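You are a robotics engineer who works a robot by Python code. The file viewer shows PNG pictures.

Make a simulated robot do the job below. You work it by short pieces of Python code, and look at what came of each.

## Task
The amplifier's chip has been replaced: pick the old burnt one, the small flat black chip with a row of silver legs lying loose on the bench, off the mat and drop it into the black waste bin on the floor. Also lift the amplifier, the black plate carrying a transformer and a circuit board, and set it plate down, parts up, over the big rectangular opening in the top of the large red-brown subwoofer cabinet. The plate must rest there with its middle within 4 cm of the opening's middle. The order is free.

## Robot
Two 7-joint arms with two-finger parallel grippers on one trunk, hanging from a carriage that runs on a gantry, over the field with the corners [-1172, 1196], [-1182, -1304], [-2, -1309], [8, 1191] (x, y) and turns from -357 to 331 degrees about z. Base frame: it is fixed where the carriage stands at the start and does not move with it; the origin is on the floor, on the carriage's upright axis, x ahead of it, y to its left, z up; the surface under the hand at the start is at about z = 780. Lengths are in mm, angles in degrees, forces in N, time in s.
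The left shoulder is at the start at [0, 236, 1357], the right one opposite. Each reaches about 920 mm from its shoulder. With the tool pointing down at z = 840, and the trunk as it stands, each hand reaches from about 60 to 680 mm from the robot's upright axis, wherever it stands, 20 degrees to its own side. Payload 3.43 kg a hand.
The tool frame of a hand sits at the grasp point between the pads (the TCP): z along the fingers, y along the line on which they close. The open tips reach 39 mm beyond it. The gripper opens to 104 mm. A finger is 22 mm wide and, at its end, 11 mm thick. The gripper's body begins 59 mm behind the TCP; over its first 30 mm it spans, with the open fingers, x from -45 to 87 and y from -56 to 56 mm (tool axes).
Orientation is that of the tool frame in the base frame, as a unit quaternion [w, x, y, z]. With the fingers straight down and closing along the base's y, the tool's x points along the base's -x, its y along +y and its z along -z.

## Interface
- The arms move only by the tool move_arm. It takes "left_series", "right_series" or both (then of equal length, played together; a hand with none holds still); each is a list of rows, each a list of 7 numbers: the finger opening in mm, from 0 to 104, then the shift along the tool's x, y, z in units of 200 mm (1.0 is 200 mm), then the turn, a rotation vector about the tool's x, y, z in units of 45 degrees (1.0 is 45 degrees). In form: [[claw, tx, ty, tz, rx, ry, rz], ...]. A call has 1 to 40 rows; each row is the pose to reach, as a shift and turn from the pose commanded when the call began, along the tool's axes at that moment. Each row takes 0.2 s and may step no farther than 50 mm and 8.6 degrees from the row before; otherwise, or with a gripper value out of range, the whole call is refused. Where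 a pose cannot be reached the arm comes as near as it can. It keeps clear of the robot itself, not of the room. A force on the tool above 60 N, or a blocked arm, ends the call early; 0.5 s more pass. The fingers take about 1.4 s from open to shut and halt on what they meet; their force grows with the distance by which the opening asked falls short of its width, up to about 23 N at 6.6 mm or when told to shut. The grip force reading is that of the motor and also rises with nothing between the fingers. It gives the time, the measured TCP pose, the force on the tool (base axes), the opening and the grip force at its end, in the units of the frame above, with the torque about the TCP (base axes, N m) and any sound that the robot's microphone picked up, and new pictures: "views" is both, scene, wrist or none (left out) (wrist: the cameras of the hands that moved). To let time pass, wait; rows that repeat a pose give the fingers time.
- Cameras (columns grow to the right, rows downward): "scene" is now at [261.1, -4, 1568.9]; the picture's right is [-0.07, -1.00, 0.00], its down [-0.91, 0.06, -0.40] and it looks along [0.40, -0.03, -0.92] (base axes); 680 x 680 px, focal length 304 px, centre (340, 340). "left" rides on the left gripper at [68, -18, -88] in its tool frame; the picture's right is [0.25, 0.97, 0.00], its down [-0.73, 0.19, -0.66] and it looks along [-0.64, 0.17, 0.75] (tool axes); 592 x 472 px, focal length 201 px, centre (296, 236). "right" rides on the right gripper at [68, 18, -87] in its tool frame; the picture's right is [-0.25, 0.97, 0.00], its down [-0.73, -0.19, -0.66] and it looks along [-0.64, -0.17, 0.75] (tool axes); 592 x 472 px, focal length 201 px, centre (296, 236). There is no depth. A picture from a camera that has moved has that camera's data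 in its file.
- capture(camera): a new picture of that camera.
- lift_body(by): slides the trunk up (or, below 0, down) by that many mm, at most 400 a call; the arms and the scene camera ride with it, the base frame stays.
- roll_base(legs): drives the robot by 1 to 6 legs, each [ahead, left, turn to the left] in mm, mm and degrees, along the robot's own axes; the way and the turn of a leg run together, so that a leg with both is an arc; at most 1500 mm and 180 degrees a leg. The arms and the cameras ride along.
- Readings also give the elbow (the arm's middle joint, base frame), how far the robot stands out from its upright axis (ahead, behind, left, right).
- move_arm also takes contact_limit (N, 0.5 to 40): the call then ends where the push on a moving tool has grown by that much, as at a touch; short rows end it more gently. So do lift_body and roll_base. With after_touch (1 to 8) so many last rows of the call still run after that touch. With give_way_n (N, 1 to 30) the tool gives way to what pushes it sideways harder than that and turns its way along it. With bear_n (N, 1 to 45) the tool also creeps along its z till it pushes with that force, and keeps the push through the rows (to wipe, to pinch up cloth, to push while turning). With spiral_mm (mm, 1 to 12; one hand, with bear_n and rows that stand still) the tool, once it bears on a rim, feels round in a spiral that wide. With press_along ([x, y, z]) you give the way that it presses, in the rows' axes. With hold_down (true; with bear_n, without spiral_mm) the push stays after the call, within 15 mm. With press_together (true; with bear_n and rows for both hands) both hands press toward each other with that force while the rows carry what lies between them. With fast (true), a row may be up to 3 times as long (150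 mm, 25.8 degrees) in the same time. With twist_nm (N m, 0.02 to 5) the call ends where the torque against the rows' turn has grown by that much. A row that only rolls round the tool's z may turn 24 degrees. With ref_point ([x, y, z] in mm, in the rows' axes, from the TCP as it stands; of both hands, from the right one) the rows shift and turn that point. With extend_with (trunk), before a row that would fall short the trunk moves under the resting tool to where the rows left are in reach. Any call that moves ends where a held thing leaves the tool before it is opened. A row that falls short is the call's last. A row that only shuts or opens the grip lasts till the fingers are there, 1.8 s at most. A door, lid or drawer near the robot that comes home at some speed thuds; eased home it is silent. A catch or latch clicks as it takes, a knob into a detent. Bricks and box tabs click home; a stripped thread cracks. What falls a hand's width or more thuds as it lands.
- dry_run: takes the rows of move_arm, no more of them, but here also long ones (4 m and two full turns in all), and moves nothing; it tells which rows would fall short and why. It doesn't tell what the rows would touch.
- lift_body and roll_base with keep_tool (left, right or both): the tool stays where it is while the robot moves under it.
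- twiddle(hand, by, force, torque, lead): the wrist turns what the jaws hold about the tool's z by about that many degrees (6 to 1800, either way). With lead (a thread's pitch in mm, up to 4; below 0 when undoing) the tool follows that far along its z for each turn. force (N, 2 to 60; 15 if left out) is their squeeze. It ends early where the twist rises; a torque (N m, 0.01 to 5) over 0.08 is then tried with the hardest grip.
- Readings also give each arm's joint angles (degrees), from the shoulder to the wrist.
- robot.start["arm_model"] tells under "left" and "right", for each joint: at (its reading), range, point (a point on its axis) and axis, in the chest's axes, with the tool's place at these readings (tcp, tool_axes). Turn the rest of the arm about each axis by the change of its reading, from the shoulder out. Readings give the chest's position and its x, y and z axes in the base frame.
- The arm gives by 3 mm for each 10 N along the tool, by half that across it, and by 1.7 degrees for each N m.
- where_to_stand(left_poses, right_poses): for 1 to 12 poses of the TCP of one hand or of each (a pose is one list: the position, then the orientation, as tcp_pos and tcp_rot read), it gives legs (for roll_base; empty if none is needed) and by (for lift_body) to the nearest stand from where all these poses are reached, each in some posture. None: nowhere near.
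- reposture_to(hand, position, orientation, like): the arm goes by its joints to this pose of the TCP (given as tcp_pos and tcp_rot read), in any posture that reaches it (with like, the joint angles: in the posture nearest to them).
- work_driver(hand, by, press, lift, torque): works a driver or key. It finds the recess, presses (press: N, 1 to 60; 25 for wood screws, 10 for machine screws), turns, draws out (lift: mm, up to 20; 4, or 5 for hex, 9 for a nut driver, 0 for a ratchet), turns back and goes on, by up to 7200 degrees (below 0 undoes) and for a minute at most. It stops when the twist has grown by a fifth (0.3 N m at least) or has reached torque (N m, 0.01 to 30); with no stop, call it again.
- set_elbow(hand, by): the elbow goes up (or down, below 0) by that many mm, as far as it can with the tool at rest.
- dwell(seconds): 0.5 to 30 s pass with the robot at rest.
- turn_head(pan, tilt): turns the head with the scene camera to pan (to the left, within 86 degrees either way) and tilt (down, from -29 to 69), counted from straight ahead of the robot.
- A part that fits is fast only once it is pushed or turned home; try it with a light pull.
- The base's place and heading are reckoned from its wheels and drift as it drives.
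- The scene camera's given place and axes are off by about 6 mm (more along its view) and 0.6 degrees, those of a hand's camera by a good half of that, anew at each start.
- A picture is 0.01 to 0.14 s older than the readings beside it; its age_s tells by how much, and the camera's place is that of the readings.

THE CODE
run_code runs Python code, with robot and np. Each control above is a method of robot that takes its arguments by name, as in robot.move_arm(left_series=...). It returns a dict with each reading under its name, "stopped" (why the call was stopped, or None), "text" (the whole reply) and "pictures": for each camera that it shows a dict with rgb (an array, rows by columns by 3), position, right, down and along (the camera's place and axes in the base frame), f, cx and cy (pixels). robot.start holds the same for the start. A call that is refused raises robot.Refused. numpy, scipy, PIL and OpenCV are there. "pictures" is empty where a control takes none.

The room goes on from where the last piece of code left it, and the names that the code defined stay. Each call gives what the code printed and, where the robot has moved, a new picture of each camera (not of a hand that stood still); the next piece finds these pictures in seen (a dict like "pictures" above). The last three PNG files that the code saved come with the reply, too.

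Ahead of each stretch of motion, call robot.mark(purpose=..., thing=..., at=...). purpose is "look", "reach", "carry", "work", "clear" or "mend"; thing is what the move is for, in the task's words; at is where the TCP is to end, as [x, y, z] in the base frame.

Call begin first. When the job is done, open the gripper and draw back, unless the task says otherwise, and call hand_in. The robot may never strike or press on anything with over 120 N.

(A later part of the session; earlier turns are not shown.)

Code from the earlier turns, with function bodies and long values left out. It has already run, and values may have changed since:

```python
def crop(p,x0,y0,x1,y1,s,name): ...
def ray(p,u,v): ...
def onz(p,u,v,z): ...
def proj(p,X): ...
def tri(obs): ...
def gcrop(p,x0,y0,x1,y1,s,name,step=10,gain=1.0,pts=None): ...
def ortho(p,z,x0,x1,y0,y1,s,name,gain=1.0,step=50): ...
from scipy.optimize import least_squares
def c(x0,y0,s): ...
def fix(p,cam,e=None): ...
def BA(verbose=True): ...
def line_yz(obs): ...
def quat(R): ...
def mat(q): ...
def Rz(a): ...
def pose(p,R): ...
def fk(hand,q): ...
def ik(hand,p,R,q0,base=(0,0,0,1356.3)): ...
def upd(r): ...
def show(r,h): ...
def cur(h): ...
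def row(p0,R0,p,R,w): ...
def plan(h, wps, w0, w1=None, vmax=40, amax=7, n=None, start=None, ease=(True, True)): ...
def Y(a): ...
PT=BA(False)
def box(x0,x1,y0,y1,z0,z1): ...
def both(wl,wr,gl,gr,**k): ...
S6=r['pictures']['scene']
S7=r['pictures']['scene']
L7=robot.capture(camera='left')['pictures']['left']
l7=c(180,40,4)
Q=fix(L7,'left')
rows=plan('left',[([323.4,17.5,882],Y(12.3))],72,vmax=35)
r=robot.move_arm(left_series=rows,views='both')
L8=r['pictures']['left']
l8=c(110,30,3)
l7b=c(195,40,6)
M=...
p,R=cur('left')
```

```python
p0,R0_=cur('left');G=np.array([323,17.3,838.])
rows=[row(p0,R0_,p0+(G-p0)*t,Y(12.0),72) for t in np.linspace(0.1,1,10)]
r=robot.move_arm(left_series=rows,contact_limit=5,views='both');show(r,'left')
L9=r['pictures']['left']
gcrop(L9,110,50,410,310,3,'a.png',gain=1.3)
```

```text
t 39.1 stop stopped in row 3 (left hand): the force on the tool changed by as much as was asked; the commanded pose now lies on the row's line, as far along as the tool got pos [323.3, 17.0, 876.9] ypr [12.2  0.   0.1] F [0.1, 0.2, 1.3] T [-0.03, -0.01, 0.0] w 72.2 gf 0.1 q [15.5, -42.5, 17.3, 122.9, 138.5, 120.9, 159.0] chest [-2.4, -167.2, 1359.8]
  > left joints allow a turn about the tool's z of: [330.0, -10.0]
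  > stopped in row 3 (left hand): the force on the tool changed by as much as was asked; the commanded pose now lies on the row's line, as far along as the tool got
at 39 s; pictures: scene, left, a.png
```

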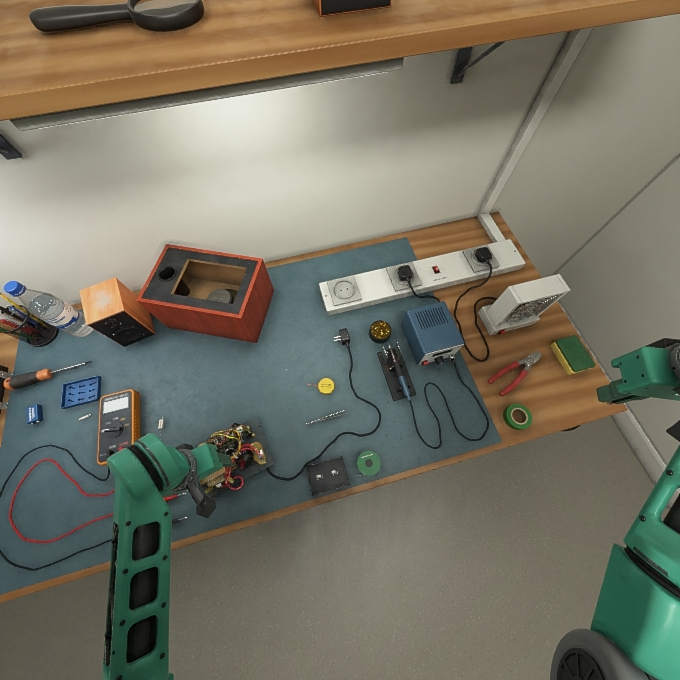

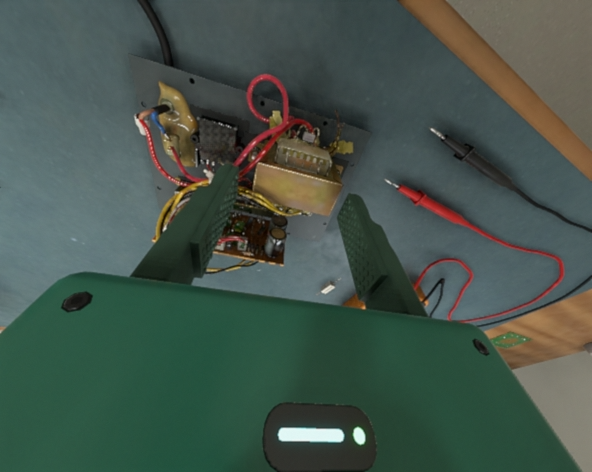

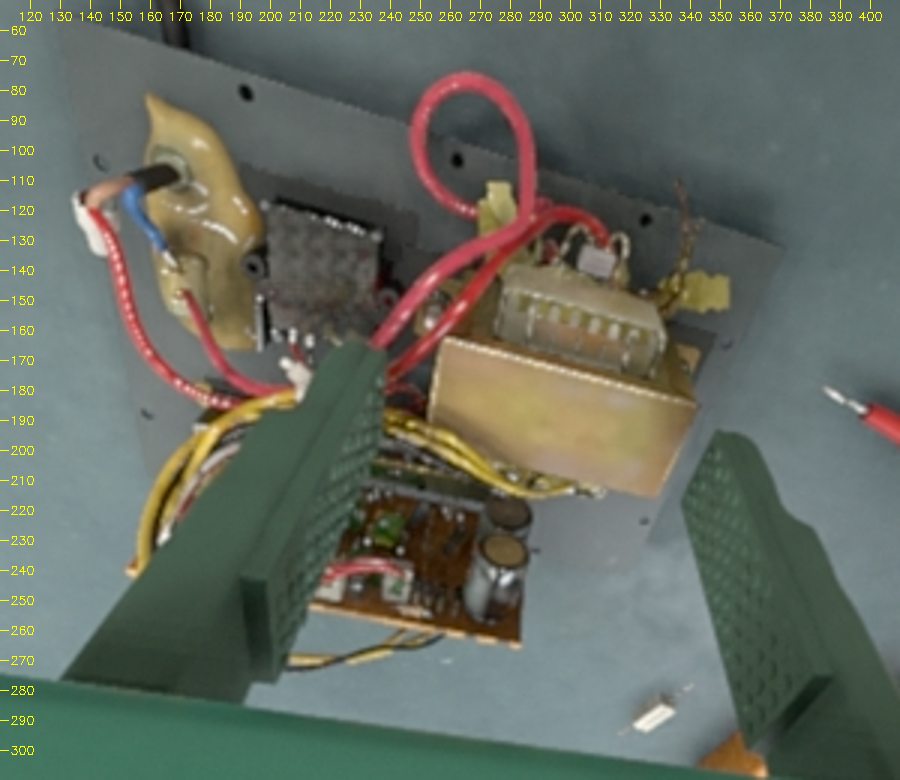

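```python
gcrop(S6,310,390,415,478,9,'a.png',gain=1.4)
gcrop(L8,200,90,350,230,7,'b.png',gain=1.3)
gcrop(S7,188,412,280,505,10,'c.png',gain=1.4)
```

```text
at 39 s; pictures: a.png, b.png, c.png
```

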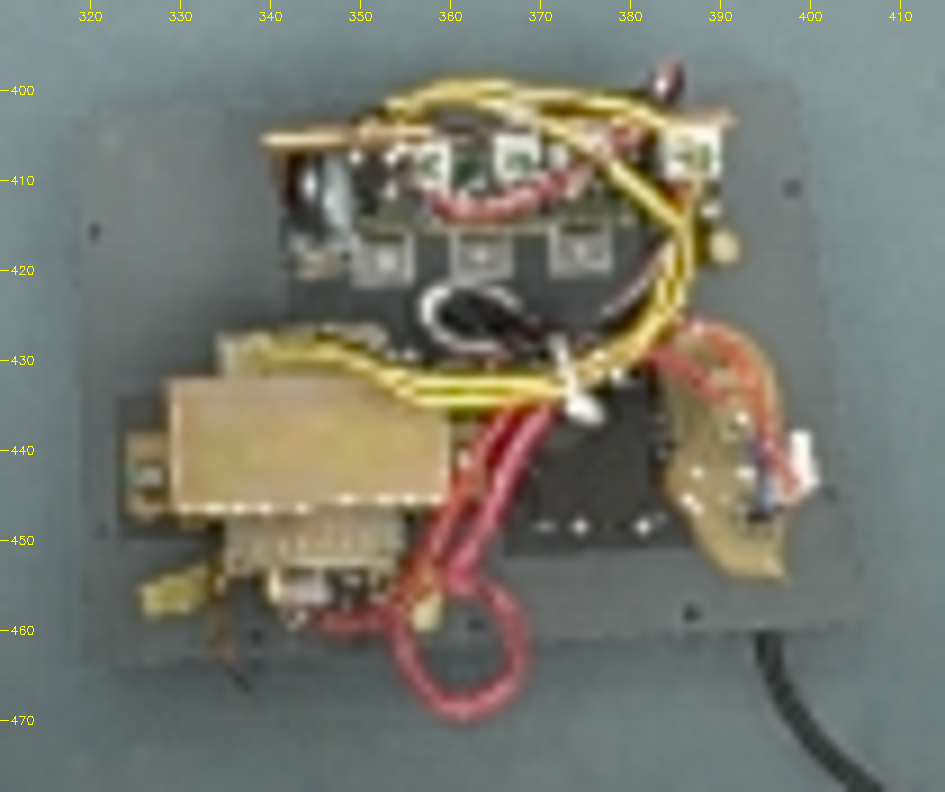

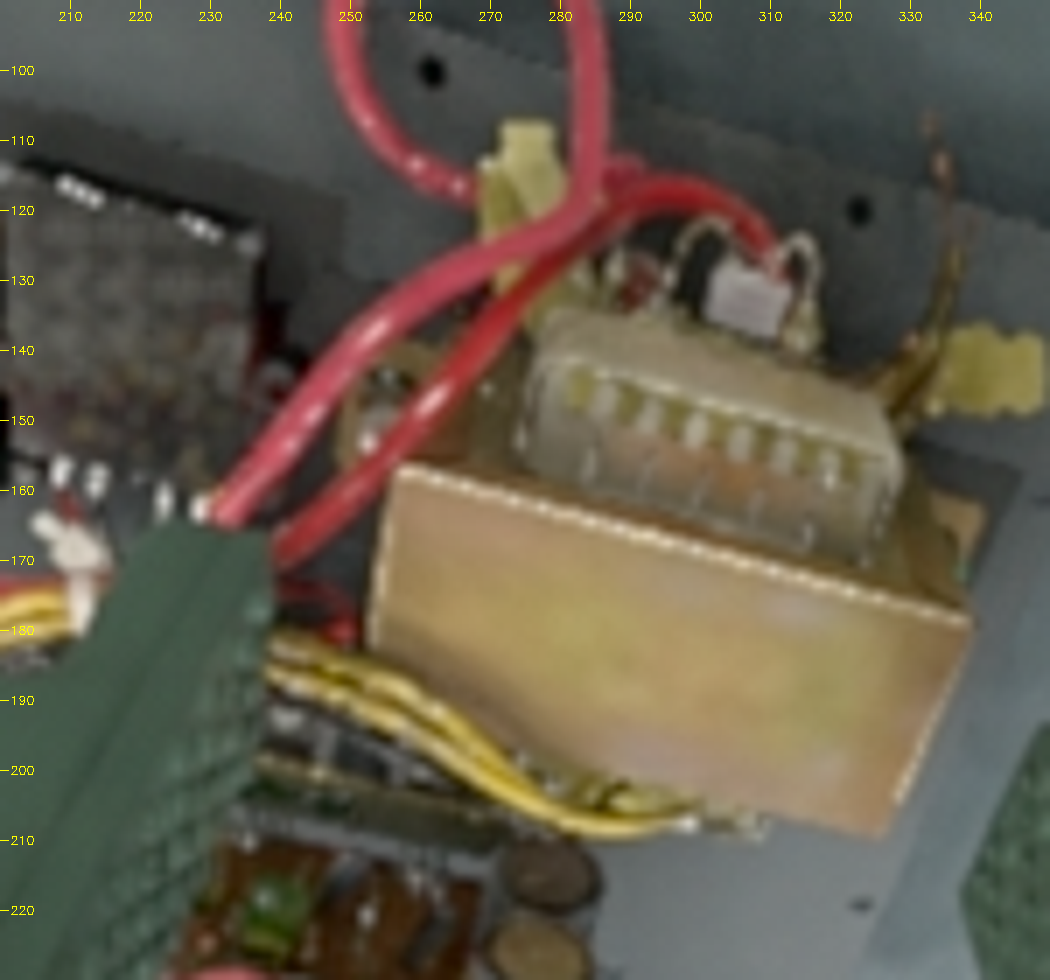

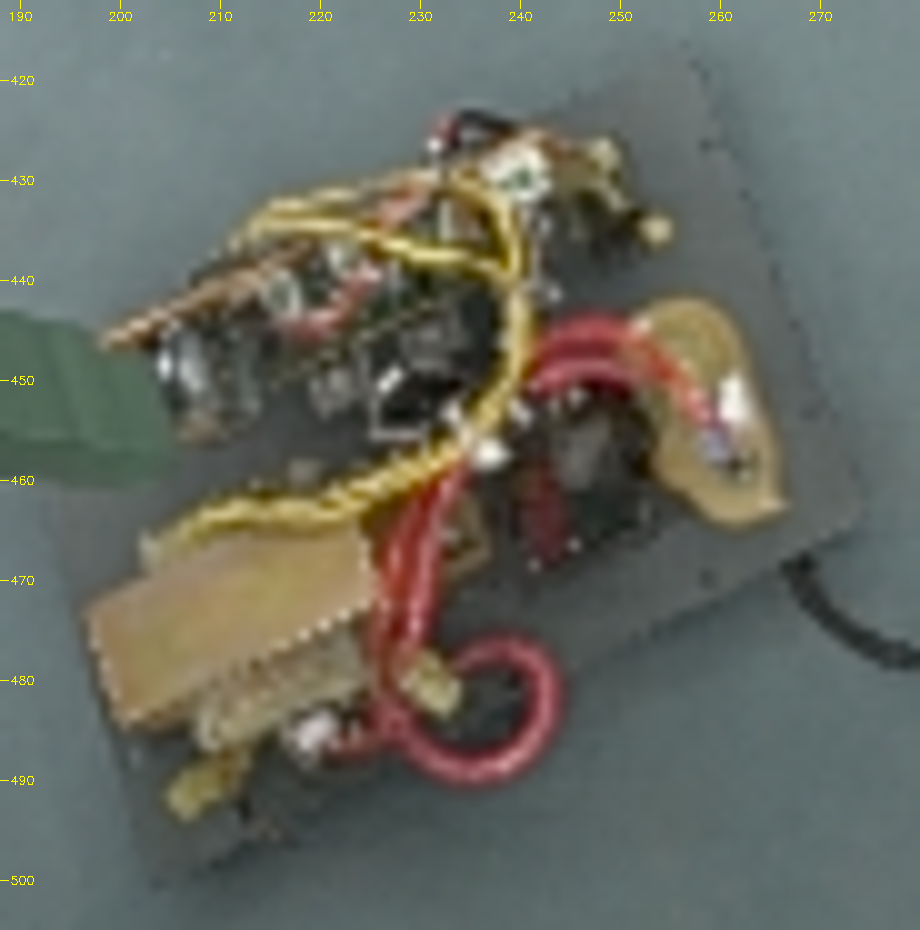

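```python
U=np.array([-np.sin(np.radians(11.6)),np.cos(np.radians(11.6)),0]);Vv=np.array([U[1],-U[0],0]);C0=np.array([323,17.3,0])
def A(u,v,z): return C0+U*u+Vv*v+[0,0,z]
def Ai(X): return np.array([(X-C0)@U,(X-C0)@Vv,X[2]])
robot.mark(purpose="mend",thing="amplifier (its transformer)",at=[float(a) for a in A(14,0,835)])
rows=plan('left',[(A(2,0,898),Y(4)),(A(8,0,903),Y(-35)),(A(15,0,890),Y(-78.4))],66)
print(len(rows))
r=robot.move_arm(left_series=rows,views='both');show(r,'left')
L10=r['pictures']['left'];S10=r['pictures']['scene']
gcrop(L10,170,80,390,300,4,'a.png',gain=1.4)
```

```text
15
t 42.4 stop None pos [319.7, 33.1, 889.7] ypr [-78.1   0.   -0.4] F [-0.6, -0.4, 0.5] T [-0.02, -0.01, -0.02] w 66.4 gf 0.0 q [19.9, -48.6, 25.6, 121.0, 138.8, 121.3, 64.0] chest [-2.4, -167.3, 1359.9]
  > left joints allow a turn about the tool's z of: [240.0, -110.0]
at 42 s; pictures: scene, left, a.png
```

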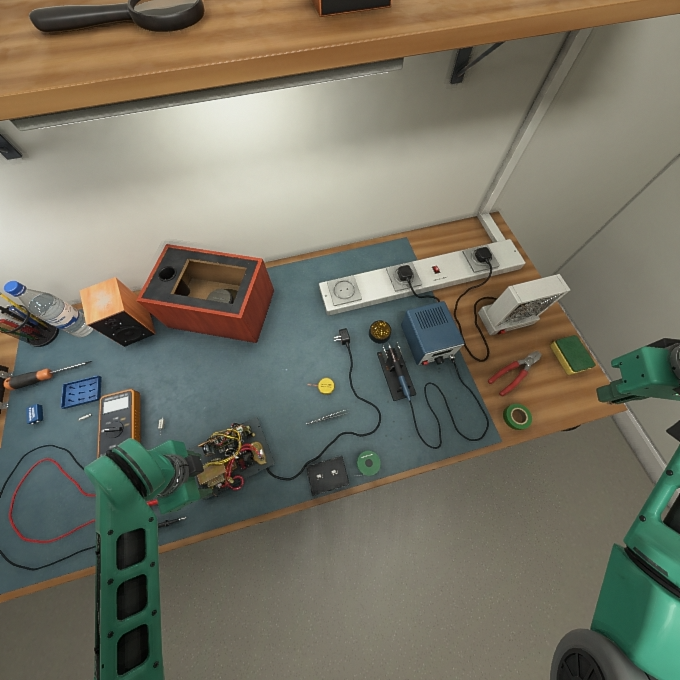

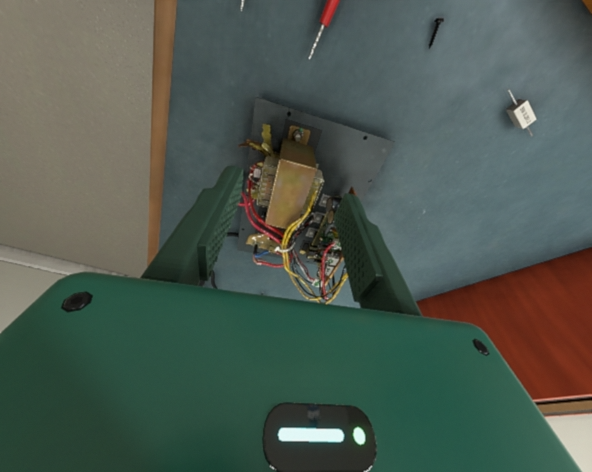

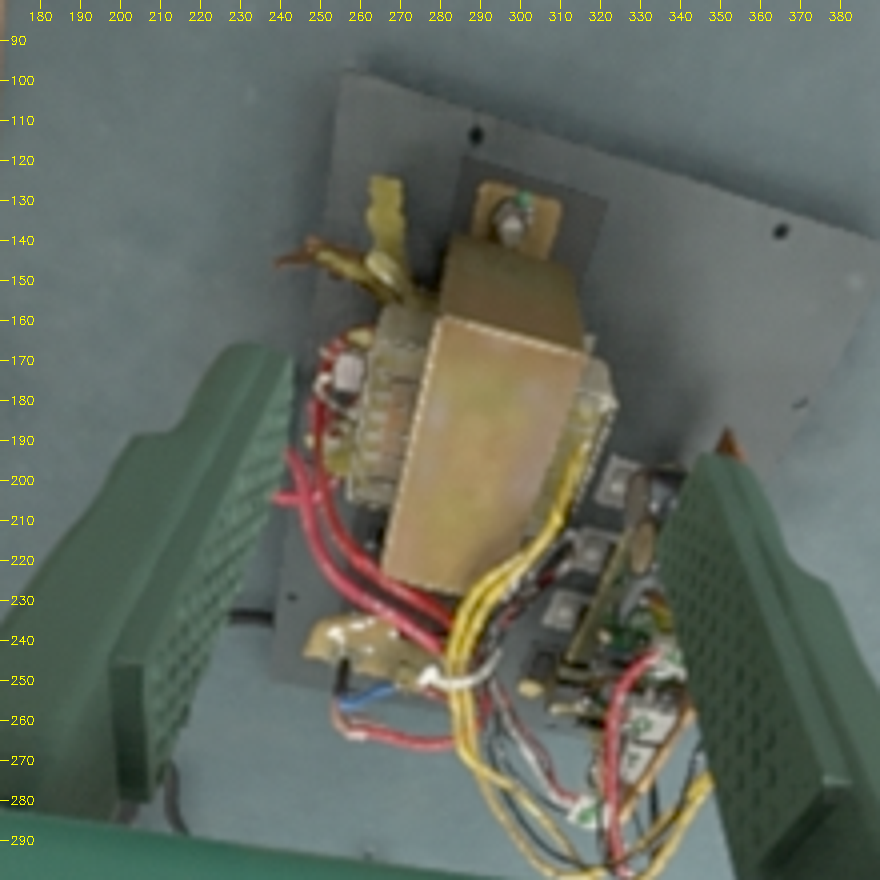

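```python
l10=c(170,80,4);s6=c(310,390,9);l8z=c(200,90,7);s7=c(188,412,10)
W={'L7':(L7,'left'),'L8':(L8,'left'),'L10':(L10,'left'),'S6':(S6,'scene'),'S7':(S7,'scene')}
O={
'tNR':{'L7':l7b(472,400),'L8':l8z(400,465),'L10':l10(384,578),'S6':s6(447,500),'S7':s7(375,590)},
'tNL':{'L7':l7b(762,489),'L8':l8z(971,622),'L10':l10(441,316),'S6':s6(174,511),'S7':s7(122,730)},
'tFL':{'L7':l7b(724,633),'L8':l8z(880,836),'L10':l10(586,355),'S6':s6(167,381),'S7':s7(83,617)},
'h6':{'L7':l7b(817,470),'L8':l8(717,393),'L10':l10(476,134)},
'h1':{'L7':l7b(720,751),'L8':l8z(862,905),'L10':l10(781,231),'S6':s6(96,232)},
'h2':{'L7':l7b(240,136),'L8':l8(251,145),'L10':l10(292,597),'S6':s6(691,613),'S7':s7(708,577)},
'h3':{'L8':l8(153,460),'S6':s6(793,187),'S7':s7(708,144)},
'h4':{'L7':l7b(481,220),'L8':l8z(432,72),'S6':s6(476,623)},
'h5':{'L7':l7b(708,298),'L8':l8z(859,211),'S6':s6(257,636),'S7':s7(244,810)},
'pNL':{'L7':l7b(877,327),'L8':l8(774,295),'L10':l10(340,68)},
'pNR':{'L7':l7b(38,40),'L8':l8(70,66),'L10':l10(270,680),'S6':s6(862,625)},
'tie':{'L7':l7b(303,455),'L8':l8z(80,550),'L10':l10(430,677),'S6':s6(587,410),'S7':s7(489,455)},
'bobNL':{'L7':l7b(725,413),'L8':l8z(897,458),'L10':l10(368,350),'S6':s6(226,570),'S7':s7(205,748)},
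'bobNR':{'L7':l7b(535,358),'L8':l8z(545,352),'L10':l10(350,500),'S6':s6(402,563)},
'bobFL':{'L7':l7b(657,652),'L8':l8z(765,835),'L10':l10(618,402),'S6':s6(219,338),'S7':s7(143,540)},
'wconn':{'L7':l7b(647,335),'L8':l8z(748,298),'L10':l10(348,372),'S6':s6(305,590),'S7':s7(316,733)},
'capU':{'L8':l8z(540,955),'L10':l10(644,545),'S6':s6(318,262),'L7':l7b(532,715)},
'capL':{'L8':l8z(548,875),'L10':l10(637,495)},
'pcbL':{'L7':l7b(555,842),'L8':l8(517,683),'S6':s6(263,140),'S7':s7(100,346)},
'pcbLb':{'L10':l10(727,428),'L8':l8(525,590)},
'tape':{'L7':l7b(810,385),'L8':l8z(1040,375),'L10':l10(385,177),'S6':s6(143,598),'S7':s7(175,806)},
'wire':{'L7':l7b(741,240),'L8':l8z(930,120),'L10':l10(275,265),'S6':s6(248,688)},
}
def LBA(W,O,zp={}):
    names=list(O);vs=list(W);Fx={k:fix(*W[k]) for k in vs}
    X0=[tri([(Fx[k],*uv) for k,uv in O[n].items()])[0] for n in names];nv=6*len(vs)
    def f(x):
        Q={k:fix(Fx[k],'left',x[6*i:6*i+6]) for i,k in enumerate(vs)}
        r=[x[6*i:6*i+6]/(np.array([1.5,1.5,1.5,.3,.3,.3]) if k[0]!='S' else np.array([5,5,5,.4,.4,.4])) for i,k in enumerate(vs)]
        for i,n in enumerate(names):
            X=x[nv+3*i:nv+3*i+3]
            for k,uv in O[n].items(): r.append((proj(Q[k],X)-uv)/0.5)
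            if n in zp: r.append([(X[2]-zp[n][0])/zp[n][1]])
        return np.concatenate(r)
    s=least_squares(f,np.concatenate([np.zeros(nv),np.ravel(X0)]),loss='soft_l1',f_scale=2)
    Q={k:fix(Fx[k],'left',s.x[6*i:6*i+6]) for i,k in enumerate(vs)}
    return {n:s.x[nv+3*i:nv+3*i+3] for i,n in enumerate(names)},Q,s.x[:nv].reshape(-1,6)
PA,QA,E=LBA(W,O);print(E)
for n in PA: print(n,PA[n],'uvz',Ai(PA[n]),{k:round(float(np.linalg.norm(proj(QA[k],PA[n])-uv)),1) for k,uv in O[n].items()})
gcrop(L10,230,140,370,260,7,'a.png',gain=1.5)
```

```text
[[ 0.1 -1.2  1.2 -0.2  0.   0.3]
 [-0.3  0.5 -0.6  0.3  0.2 -0. ]
 [ 0.1  0.  -0.5 -0.3  0.2  0.1]
 [ 1.2 -2.6 -1.7 -0.2 -0.1 -0.2]
 [-0.   0.1 -1.6  0.1  0.2  0.1]]
tNR [315.6 -13.5 836.9] uvz [-28.7 -13.4 836.9] {'L7': 0.5, 'L8': 0.3, 'L10': 0.7, 'S6': 0.2, 'S7': 0.7}
tNL [304.6  44.  835.3] uvz [ 29.8 -12.7 835.3] {'L7': 1.0, 'L8': 0.5, 'L10': 0.2, 'S6': 0.1, 'S7': 0.3}
tFL [330.5  49.6 836.3] uvz [ 30.1  13.9 836.3] {'L7': 0.6, 'L8': 0.5, 'L10': 0.0, 'S6': 0.2, 'S7': 0.7}
h6 [301.2  62.9 786.2] uvz [ 49.1 -12.2 786.2] {'L7': 0.3, 'L8': 0.3, 'L10': 0.2}
h1 [368.3  76.1 787. ] uvz [ 48.5  56.2 787. ] {'L7': 0.4, 'L8': 0.3, 'L10': 0.3, 'S6': 0.5}
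h2 [303.1 -73.2 786.8] uvz [-84.6 -37.7 786.8] {'L7': 0.2, 'L8': 0.1, 'L10': 0.2, 'S6': 0.2, 'S7': 0.4}
h3 [402.6 -89.4 786.2] uvz [-120.6   56.6  786.2] {'L8': 0.1, 'S6': 0.1, 'S7': 0.1}
h4 [294.  -25.1 783.7] uvz [-35.7 -36.9 783.7] {'L7': 0.2, 'L8': 0.0, 'S6': 0.2}
h5 [283.   22.6 796.2] uvz [ 13.2 -38.1 796.2] {'L7': 0.5, 'L8': 0.9, 'S6': 0.7, 'S7': 5.7}
pNL [272.3  60.9 784.7] uvz [ 52.9 -40.9 784.7] {'L7': 1.1, 'L8': 0.5, 'L10': 0.2}
pNR [ 306.7 -111.6  786.7] uvz [-123.   -41.9  786.7] {'L7': 0.2, 'L8': 0.1, 'L10': 0.0, 'S6': 0.1}
tie [338.4 -39.4 834.8] uvz [-58.6   3.6 834.8] {'L7': 0.4, 'L8': 0.8, 'L10': 0.4, 'S6': 1.0, 'S7': 0.6}
bobNL [295.7  30.2 829.7] uvz [ 18.2 -24.1 829.7] {'L7': 1.2, 'L8': 0.3, 'L10': 0.3, 'S6': 0.7, 'S7': 0.6}
bobNR [303.6  -5.  826.1] uvz [-18.  -23.4 826.1] {'L7': 1.5, 'L8': 0.7, 'L10': 0.2, 'S6': 1.0}
bobFL [343.   40.9 826.1] uvz [ 19.1  24.4 826.1] {'L7': 0.3, 'L8': 1.2, 'L10': 1.3, 'S6': 0.3, 'S7': 0.6}
wconn [294.   13.5 807.5] uvz [  2.1 -29.2 807.5] {'L7': 0.1, 'L8': 0.2, 'L10': 0.2, 'S6': 0.5, 'S7': 0.1}
capU [361.5  20.6 839.4] uvz [ -4.5  38.3 839.4] {'L8': 0.1, 'L10': 0.3, 'S6': 0.6, 'L7': 1.4}
capL [362.2  21.1 820.9] uvz [ -4.1  39.1 820.9] {'L8': 0.5, 'L10': 0.5}
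pcbL [383.1  35.8 850.2] uvz [  6.   62.6 850.2] {'L7': 0.1, 'L8': 0.1, 'S6': 0.3, 'S7': 0.1}
pcbLb [381.1  36.6 802. ] uvz [  7.3  60.8 802. ] {'L10': 1.7, 'L8': 3.7}
tape [287.6  49.9 796.3] uvz [ 39.1 -28.1 796.3] {'L7': 0.6, 'L8': 0.3, 'L10': 0.2, 'S6': 0.3, 'S7': 0.4}
wire [272.4  23.9 796.9] uvz [ 16.7 -48.3 796.9] {'L7': 0.1, 'L8': 0.2, 'L10': 0.2, 'S6': 0.4}
at 42 s; pictures: a.png
```

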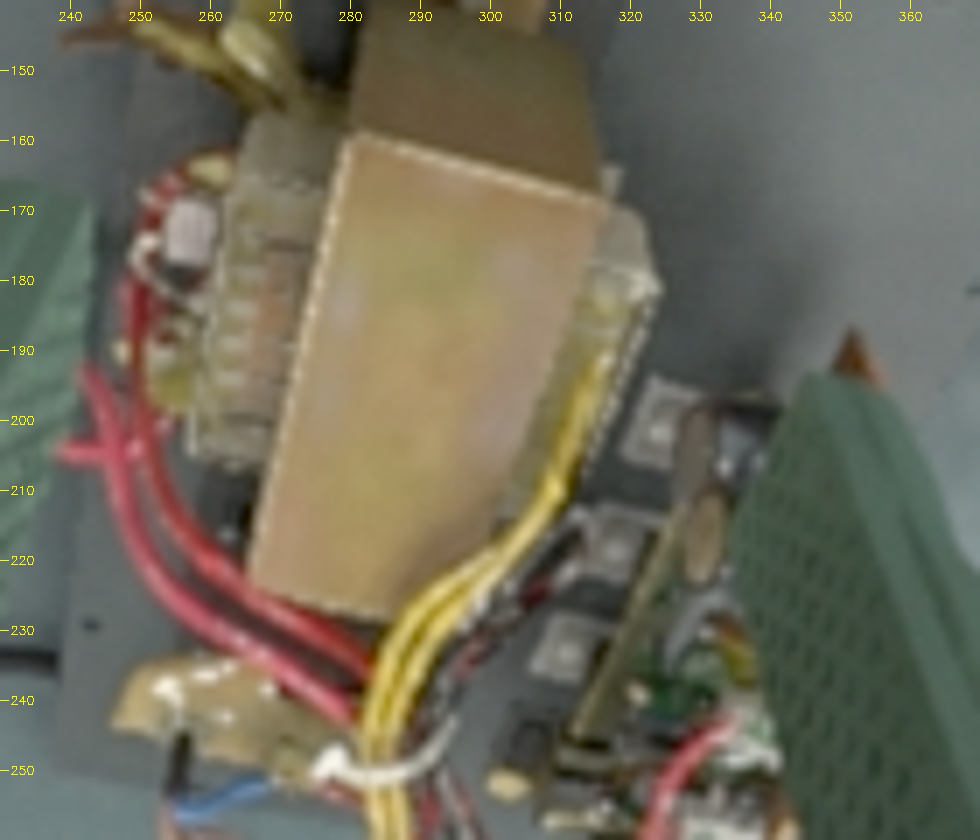

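```python
p0,R0_=cur('left');print(Ai(p0))
G=A(15.3,0.2,837.5)
rows=[row(p0,R0_,np.r_[G[:2],0]*min(1,3*t)+np.r_[p0[:2],0]*(1-min(1,3*t))+[0,0,p0[2]+(G[2]-p0[2])*t],Y(-78.5),61) for t in np.linspace(0.1,1,10)]
r=robot.move_arm(left_series=rows,contact_limit=5,views='both');show(r,'left');print(Ai(cur('left')[0]))
L11=r['pictures']['left']
gcrop(L11,170,100,410,320,4,'a.png',gain=1.4)
```

```text
[ 16.1  -0.1 889.7]
t 45.1 stop stopped in row 10 (left hand): the force on the tool changed by as much as was asked; the commanded pose now lies on the row's line, as far along as the tool got pos [319.7, 32.9, 845.7] ypr [-78.7   0.   -0. ] F [0.1, 1.8, 0.5] T [0.02, 0.0, 0.02] w 61.2 gf 0.0 q [19.3, -45.9, 21.5, 116.6, 143.1, 112.6, 68.9] chest [-2.5, -167.1, 1359.8]
  > left joints allow a turn about the tool's z of: [240.0, -100.0]
  > stopped in row 10 (left hand): the force on the tool changed by as much as was asked; the commanded pose now lies on the row's line, as far along as the tool got
[ 15.9  -0.1 845.7]
at 45 s; pictures: scene, left, a.png
```

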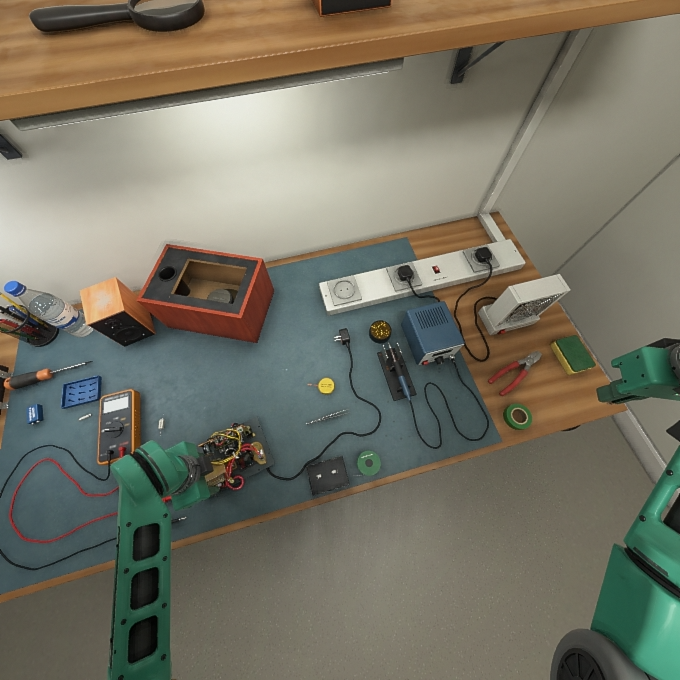

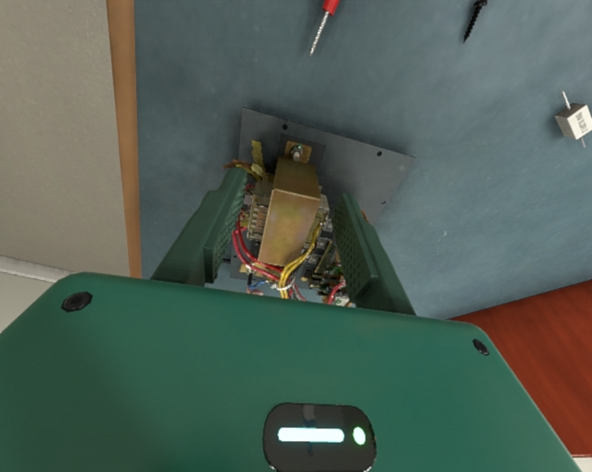

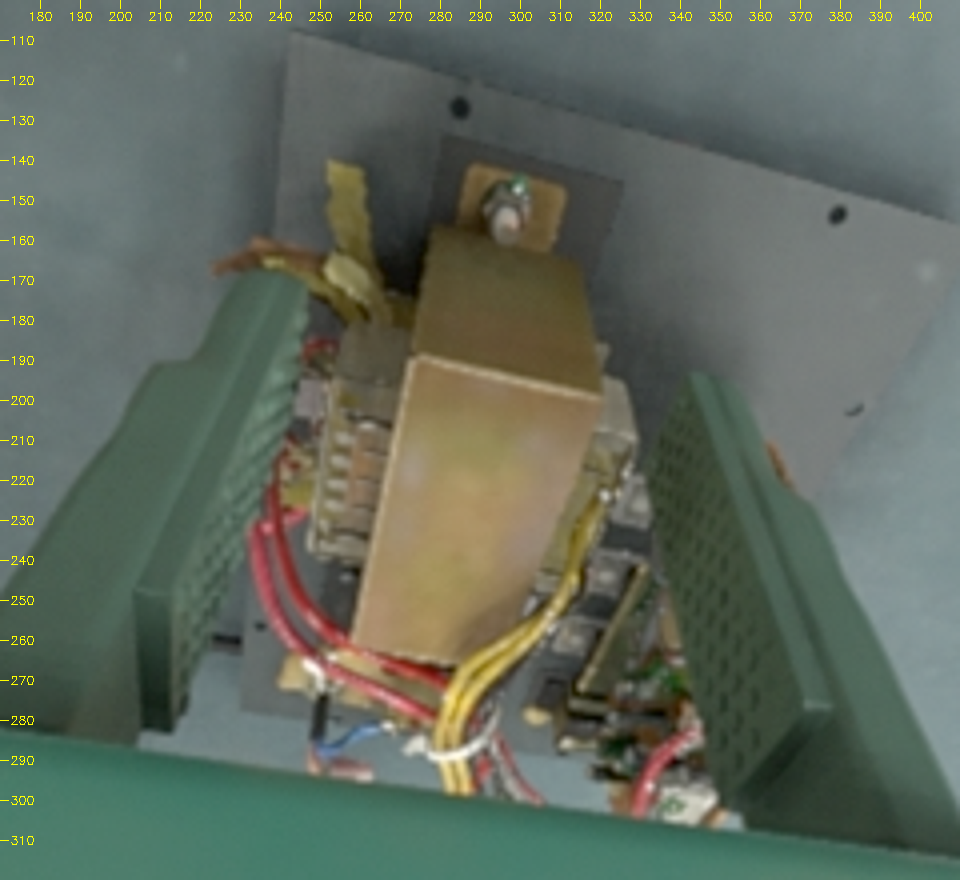

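```python
l11=c(170,100,4)
def reg(p,cam,obs,PTS):
    Fx=fix(p,cam)
    def f(e):
        Q=fix(Fx,cam,e);return np.concatenate([e/np.array([1.5,1.5,1.5,.4,.4,.4])]+[(proj(Q,PTS[n])-uv)/.5 for n,uv in obs.items()])
    s=least_squares(f,np.zeros(6),loss='soft_l1');return fix(Fx,cam,s.x),s.x,s.fun[6:]*.5
ob11={'h6':l11(460,108),'h1':l11(838,214),'tNL':l11(417,354),'tFL':l11(603,400),'tNR':l11(353,650),'pNL':l11(290,28),'h2':l11(262,626)}
Q11,e,res=reg(L11,'left',ob11,PA);print(e,res)
p,R=cur('left')
Qt=fix(L11,'left')
for nm,uv,x in [('far tip +x',l11(693,372),11),('far tip -x',l11(648,465),-11),('near tip +x',l11(308,288),11),('far pad top +x',l11(810,712),11),('near pad top +x',l11(168,596),11),('far step',l11(808,503),11),('near step',l11(150,366),11)]:
    o,d=ray(Qt,*uv);o=R.T@(o-p);d=R.T@d
    for xx in (x,x*0.75):
        T=o+d*(xx-o[0])/d[0];print(nm,T,Ai(p+R@T))
gcrop(Q11,200,150,380,280,5,'a.png',gain=1.5,pts=[PA[k] for k in('wconn','capU','capL','bobNL','bobFL','bobNR','pcbLb')])
```

```text
[ 1.3  0.1  0.4 -0.2 -0.1  0.3] [ 0.6 -0.1  0.   0.5 -0.4  0.2  0.7 -0.4  0.1 -0.7 -0.4  0.3 -0.3  0.1]
far tip +x [11.  31.3 32.1] [ 26.8  31.3 813.6]
far tip +x [ 8.2 33.7 38. ] [ 24.   33.6 807.7]
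far tip -x [-11.   32.6  36. ] [  4.8  32.4 809.7]
far tip -x [-8.2 30.9 31.7] [  7.5  30.7 814. ]
near tip +x [ 11.  -31.3  28.8] [ 27.1 -31.4 816.9]
near tip +x [  8.2 -32.1  34.5] [ 24.4 -32.1 811.2]
far pad top +x [ 11.   30.6 -37.2] [ 26.8  30.6 882.9]
far pad top +x [  8.2  32.9 -34.8] [ 24.   32.9 880.5]
near pad top +x [ 11.  -31.7 -36.6] [ 27.1 -31.8 882.3]
near pad top +x [  8.2 -32.5 -34.1] [ 24.4 -32.6 879.8]
far step [11.  42.4  0.5] [ 26.7  42.4 845.2]
far step [ 8.2 45.3  4.9] [ 23.9  45.2 840.8]
near step [ 11.  -44.5  -1.2] [ 27.2 -44.5 846.9]
near step [  8.2 -45.9   3.1] [ 24.4 -46.  842.6]
at 45 s; pictures: a.png
```

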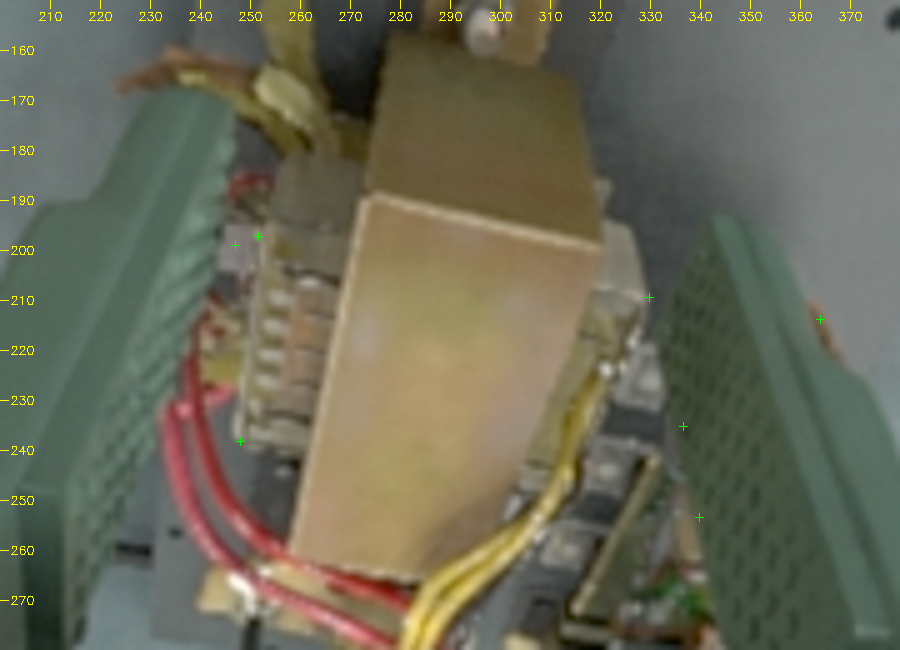

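```python
robot.mark(purpose="reach",thing="amplifier (its transformer)",at=[320,33,846])
r=robot.move_arm(left_series=[[0,0,0,0,0,0,0]],views='wrist');show(r,'left')
L12=r['pictures']['left']
gcrop(L12,170,100,430,320,4,'a.png',gain=1.4)
if 44<r['left_grip_width']<56:
    robot.mark(purpose="carry",thing="amplifier",at=[320,33,862])
    r=robot.move_arm(left_series=[[0,0,0,-d/200,0,0,0] for d in (2,6,11,15,16,16,16)],views='both');show(r,'left')
    L13=r['pictures']['left'];S13=r['pictures']['scene']
    gcrop(L13,170,100,430,320,4,'b.png',gain=1.4)
```

```text
t 46.5 stop None pos [319.4, 32.0, 848.2] ypr [-78.7   0.   -0. ] F [-0.5, -2.2, 0.9] T [-0.01, -0.04, -0.05] w 48.9 gf 22.5 q [19.2, -45.9, 21.4, 116.7, 143.2, 112.5, 69.0] chest [-2.5, -167.6, 1359.9]
  > left joints allow a turn about the tool's z of: [240.0, -100.0]
t 48.0 stop None pos [320.4, 31.8, 861.7] ypr [-78.6   0.4   0.4] F [0.2, -0.3, -7.0] T [0.21, 0.18, 0.0] w 48.4 gf 22.8 q [19.1, -46.7, 23.0, 118.1, 140.9, 116.4, 67.2] chest [-2.7, -167.4, 1359.9]
  > left joints allow a turn about the tool's z of: [240.0, -100.0]
at 48 s; pictures: scene, left, a.png, b.png
```

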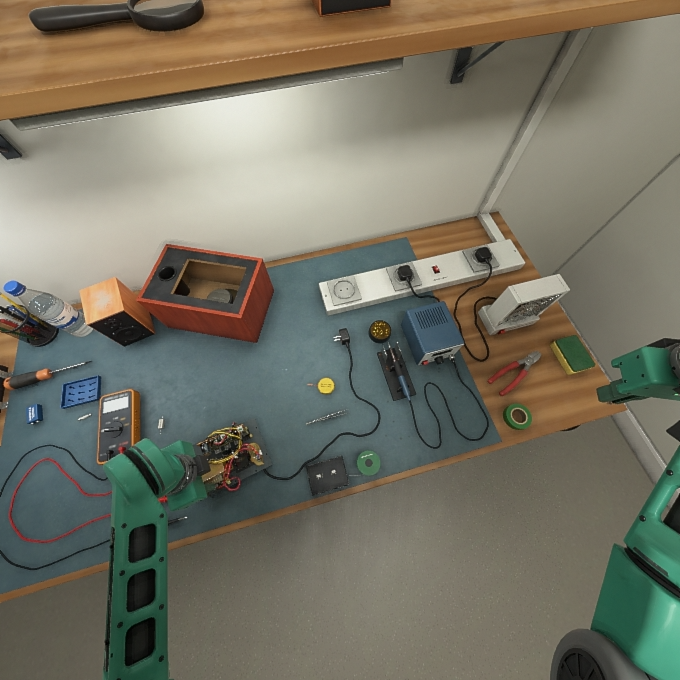

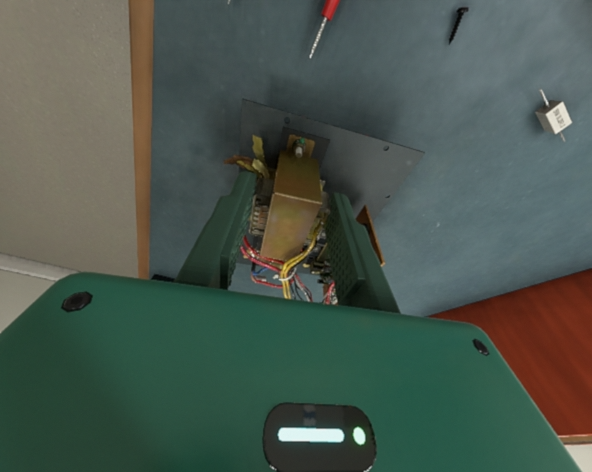

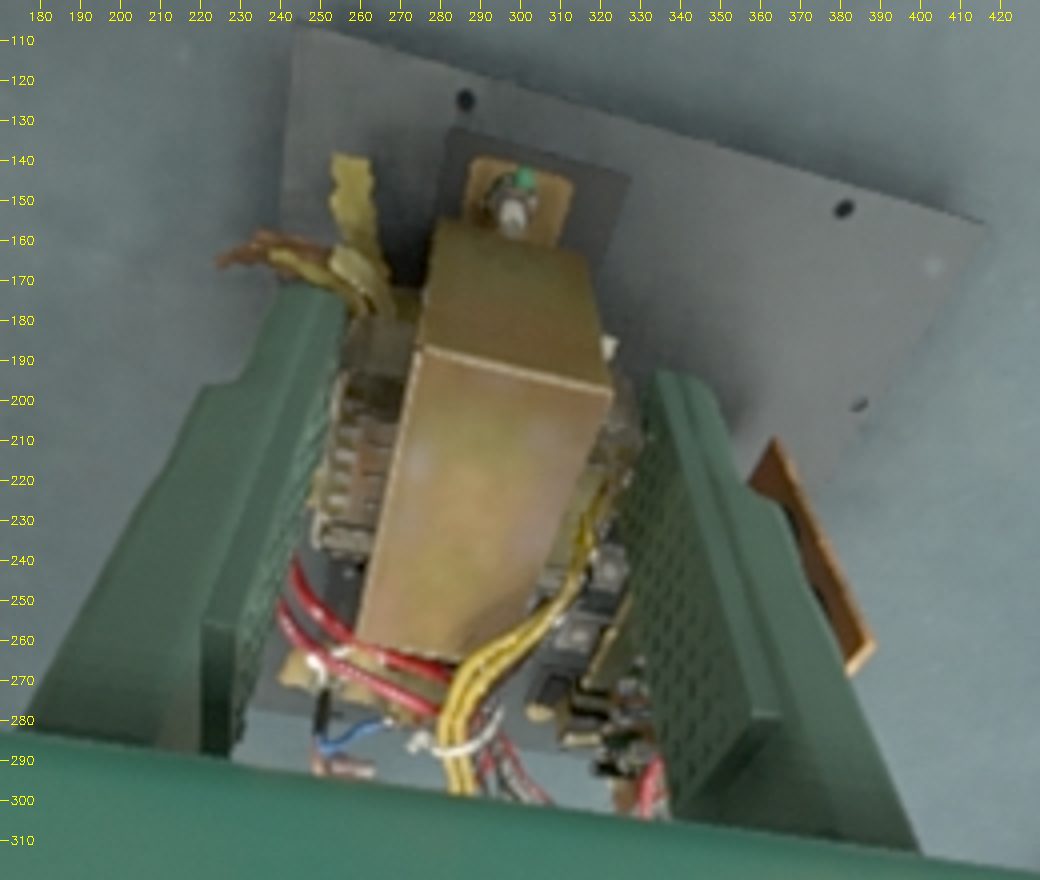

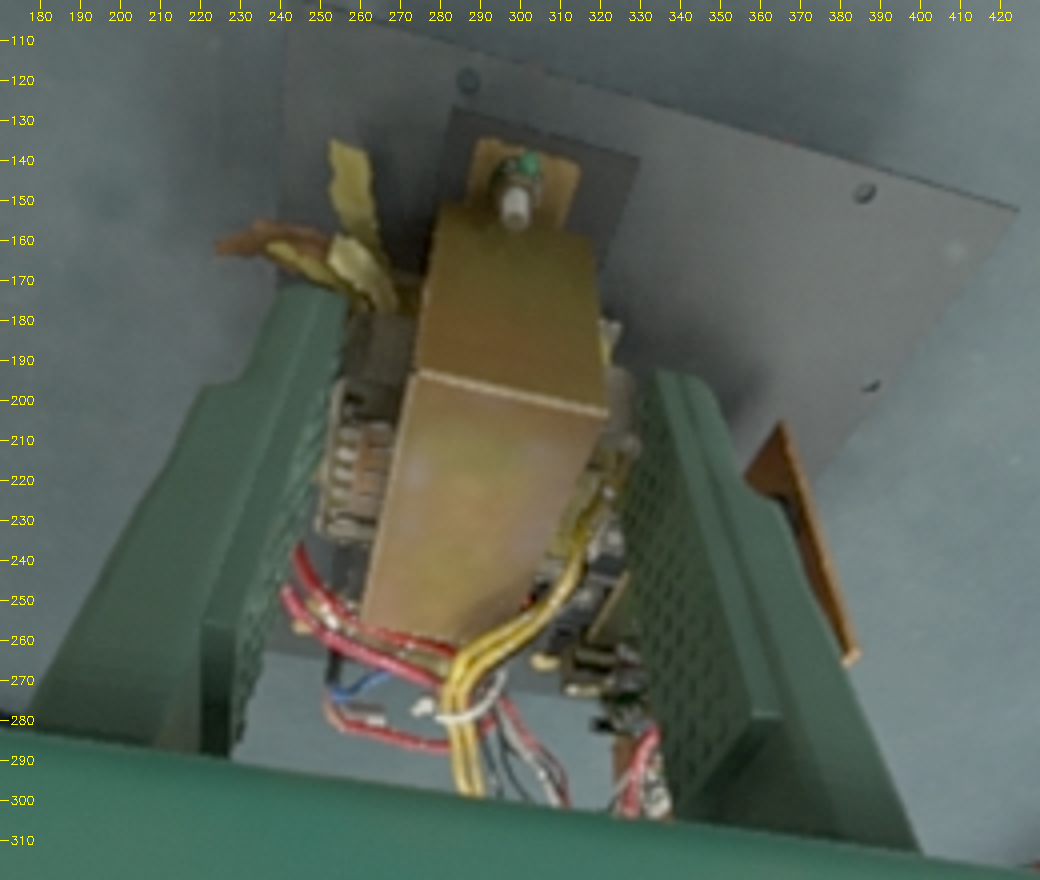

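```python
pts=[A(u,63,850) for u in(6,0,-10,-20,-30)]
gcrop(QA['L8'],195,225,295,275,10,'a.png',gain=1.4,pts=pts)
gcrop(QA['L7'],225,155,300,192,13,'b.png',gain=1.4,pts=pts)
gcrop(QA['S6'],332,392,392,420,16,'c.png',gain=1.4,pts=pts)
```

```text
at 48 s; pictures: a.png, b.png, c.png
```

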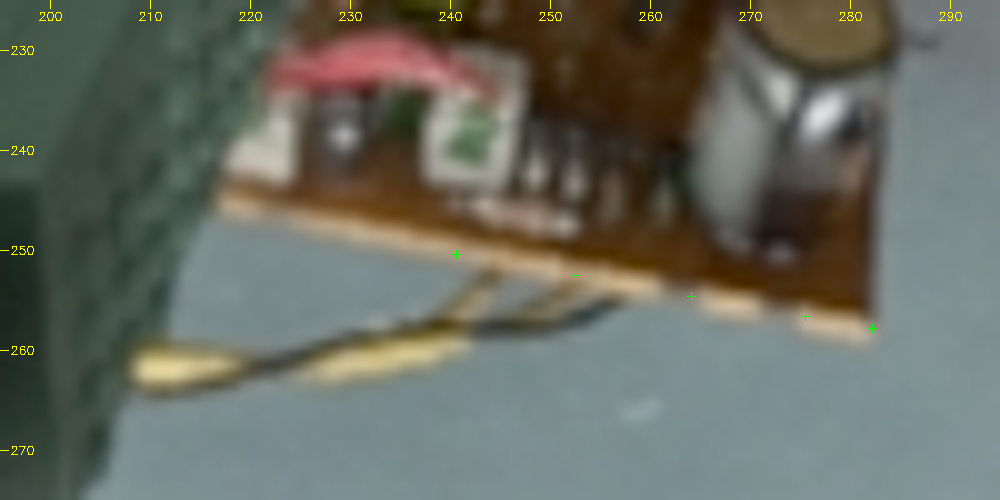

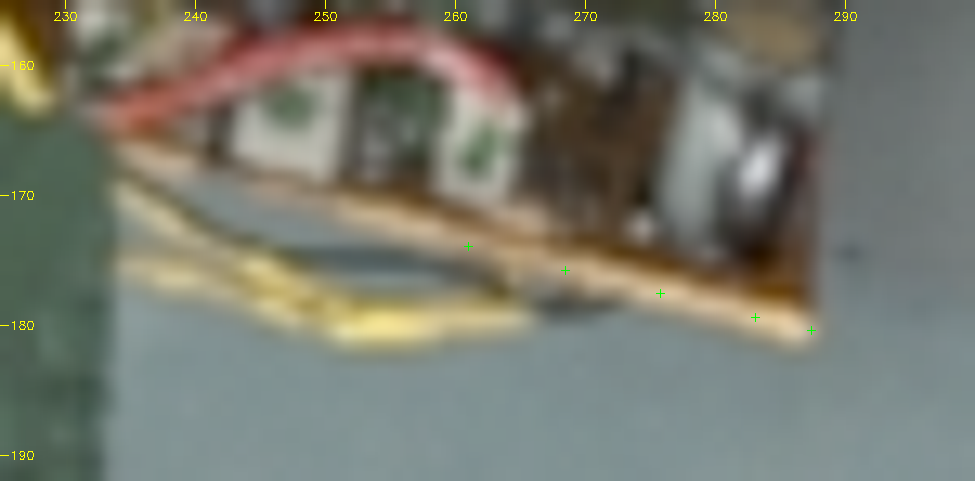

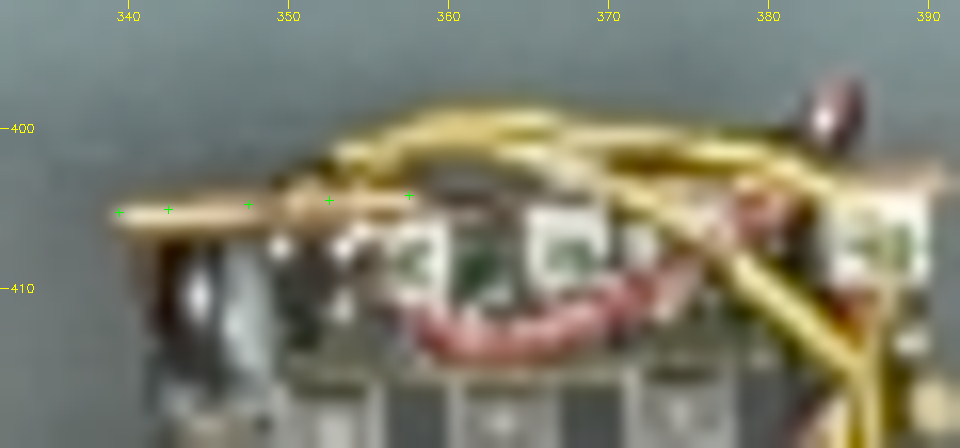

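```python
robot.mark(purpose="mend",thing="amplifier",at=[float(a) for a in A(0.5,20,851)])
r=robot.move_arm(left_series=[[0,0,0,d/200,0,0,0] for d in (4,9,13,15.5)]+[[61,0,0,15.5/200,0,0,0]],views='wrist');show(r,'left')
L14=r['pictures']['left']
gcrop(L14,170,100,430,320,4,'a.png',gain=1.4)
```

```text
t 49.9 stop None pos [319.5, 32.2, 848.3] ypr [-78.7  -0.2   0.3] F [-5.6, 1.0, 4.8] T [-0.03, -0.14, 0.0] w 59.9 gf 0.1 q [19.1, -46.2, 21.5, 117.1, 142.9, 112.7, 69.1] chest [-2.9, -167.1, 1359.9]
  > left joints allow a turn about the tool's z of: [240.0, -100.0]
at 50 s; pictures: scene, left, a.png
```

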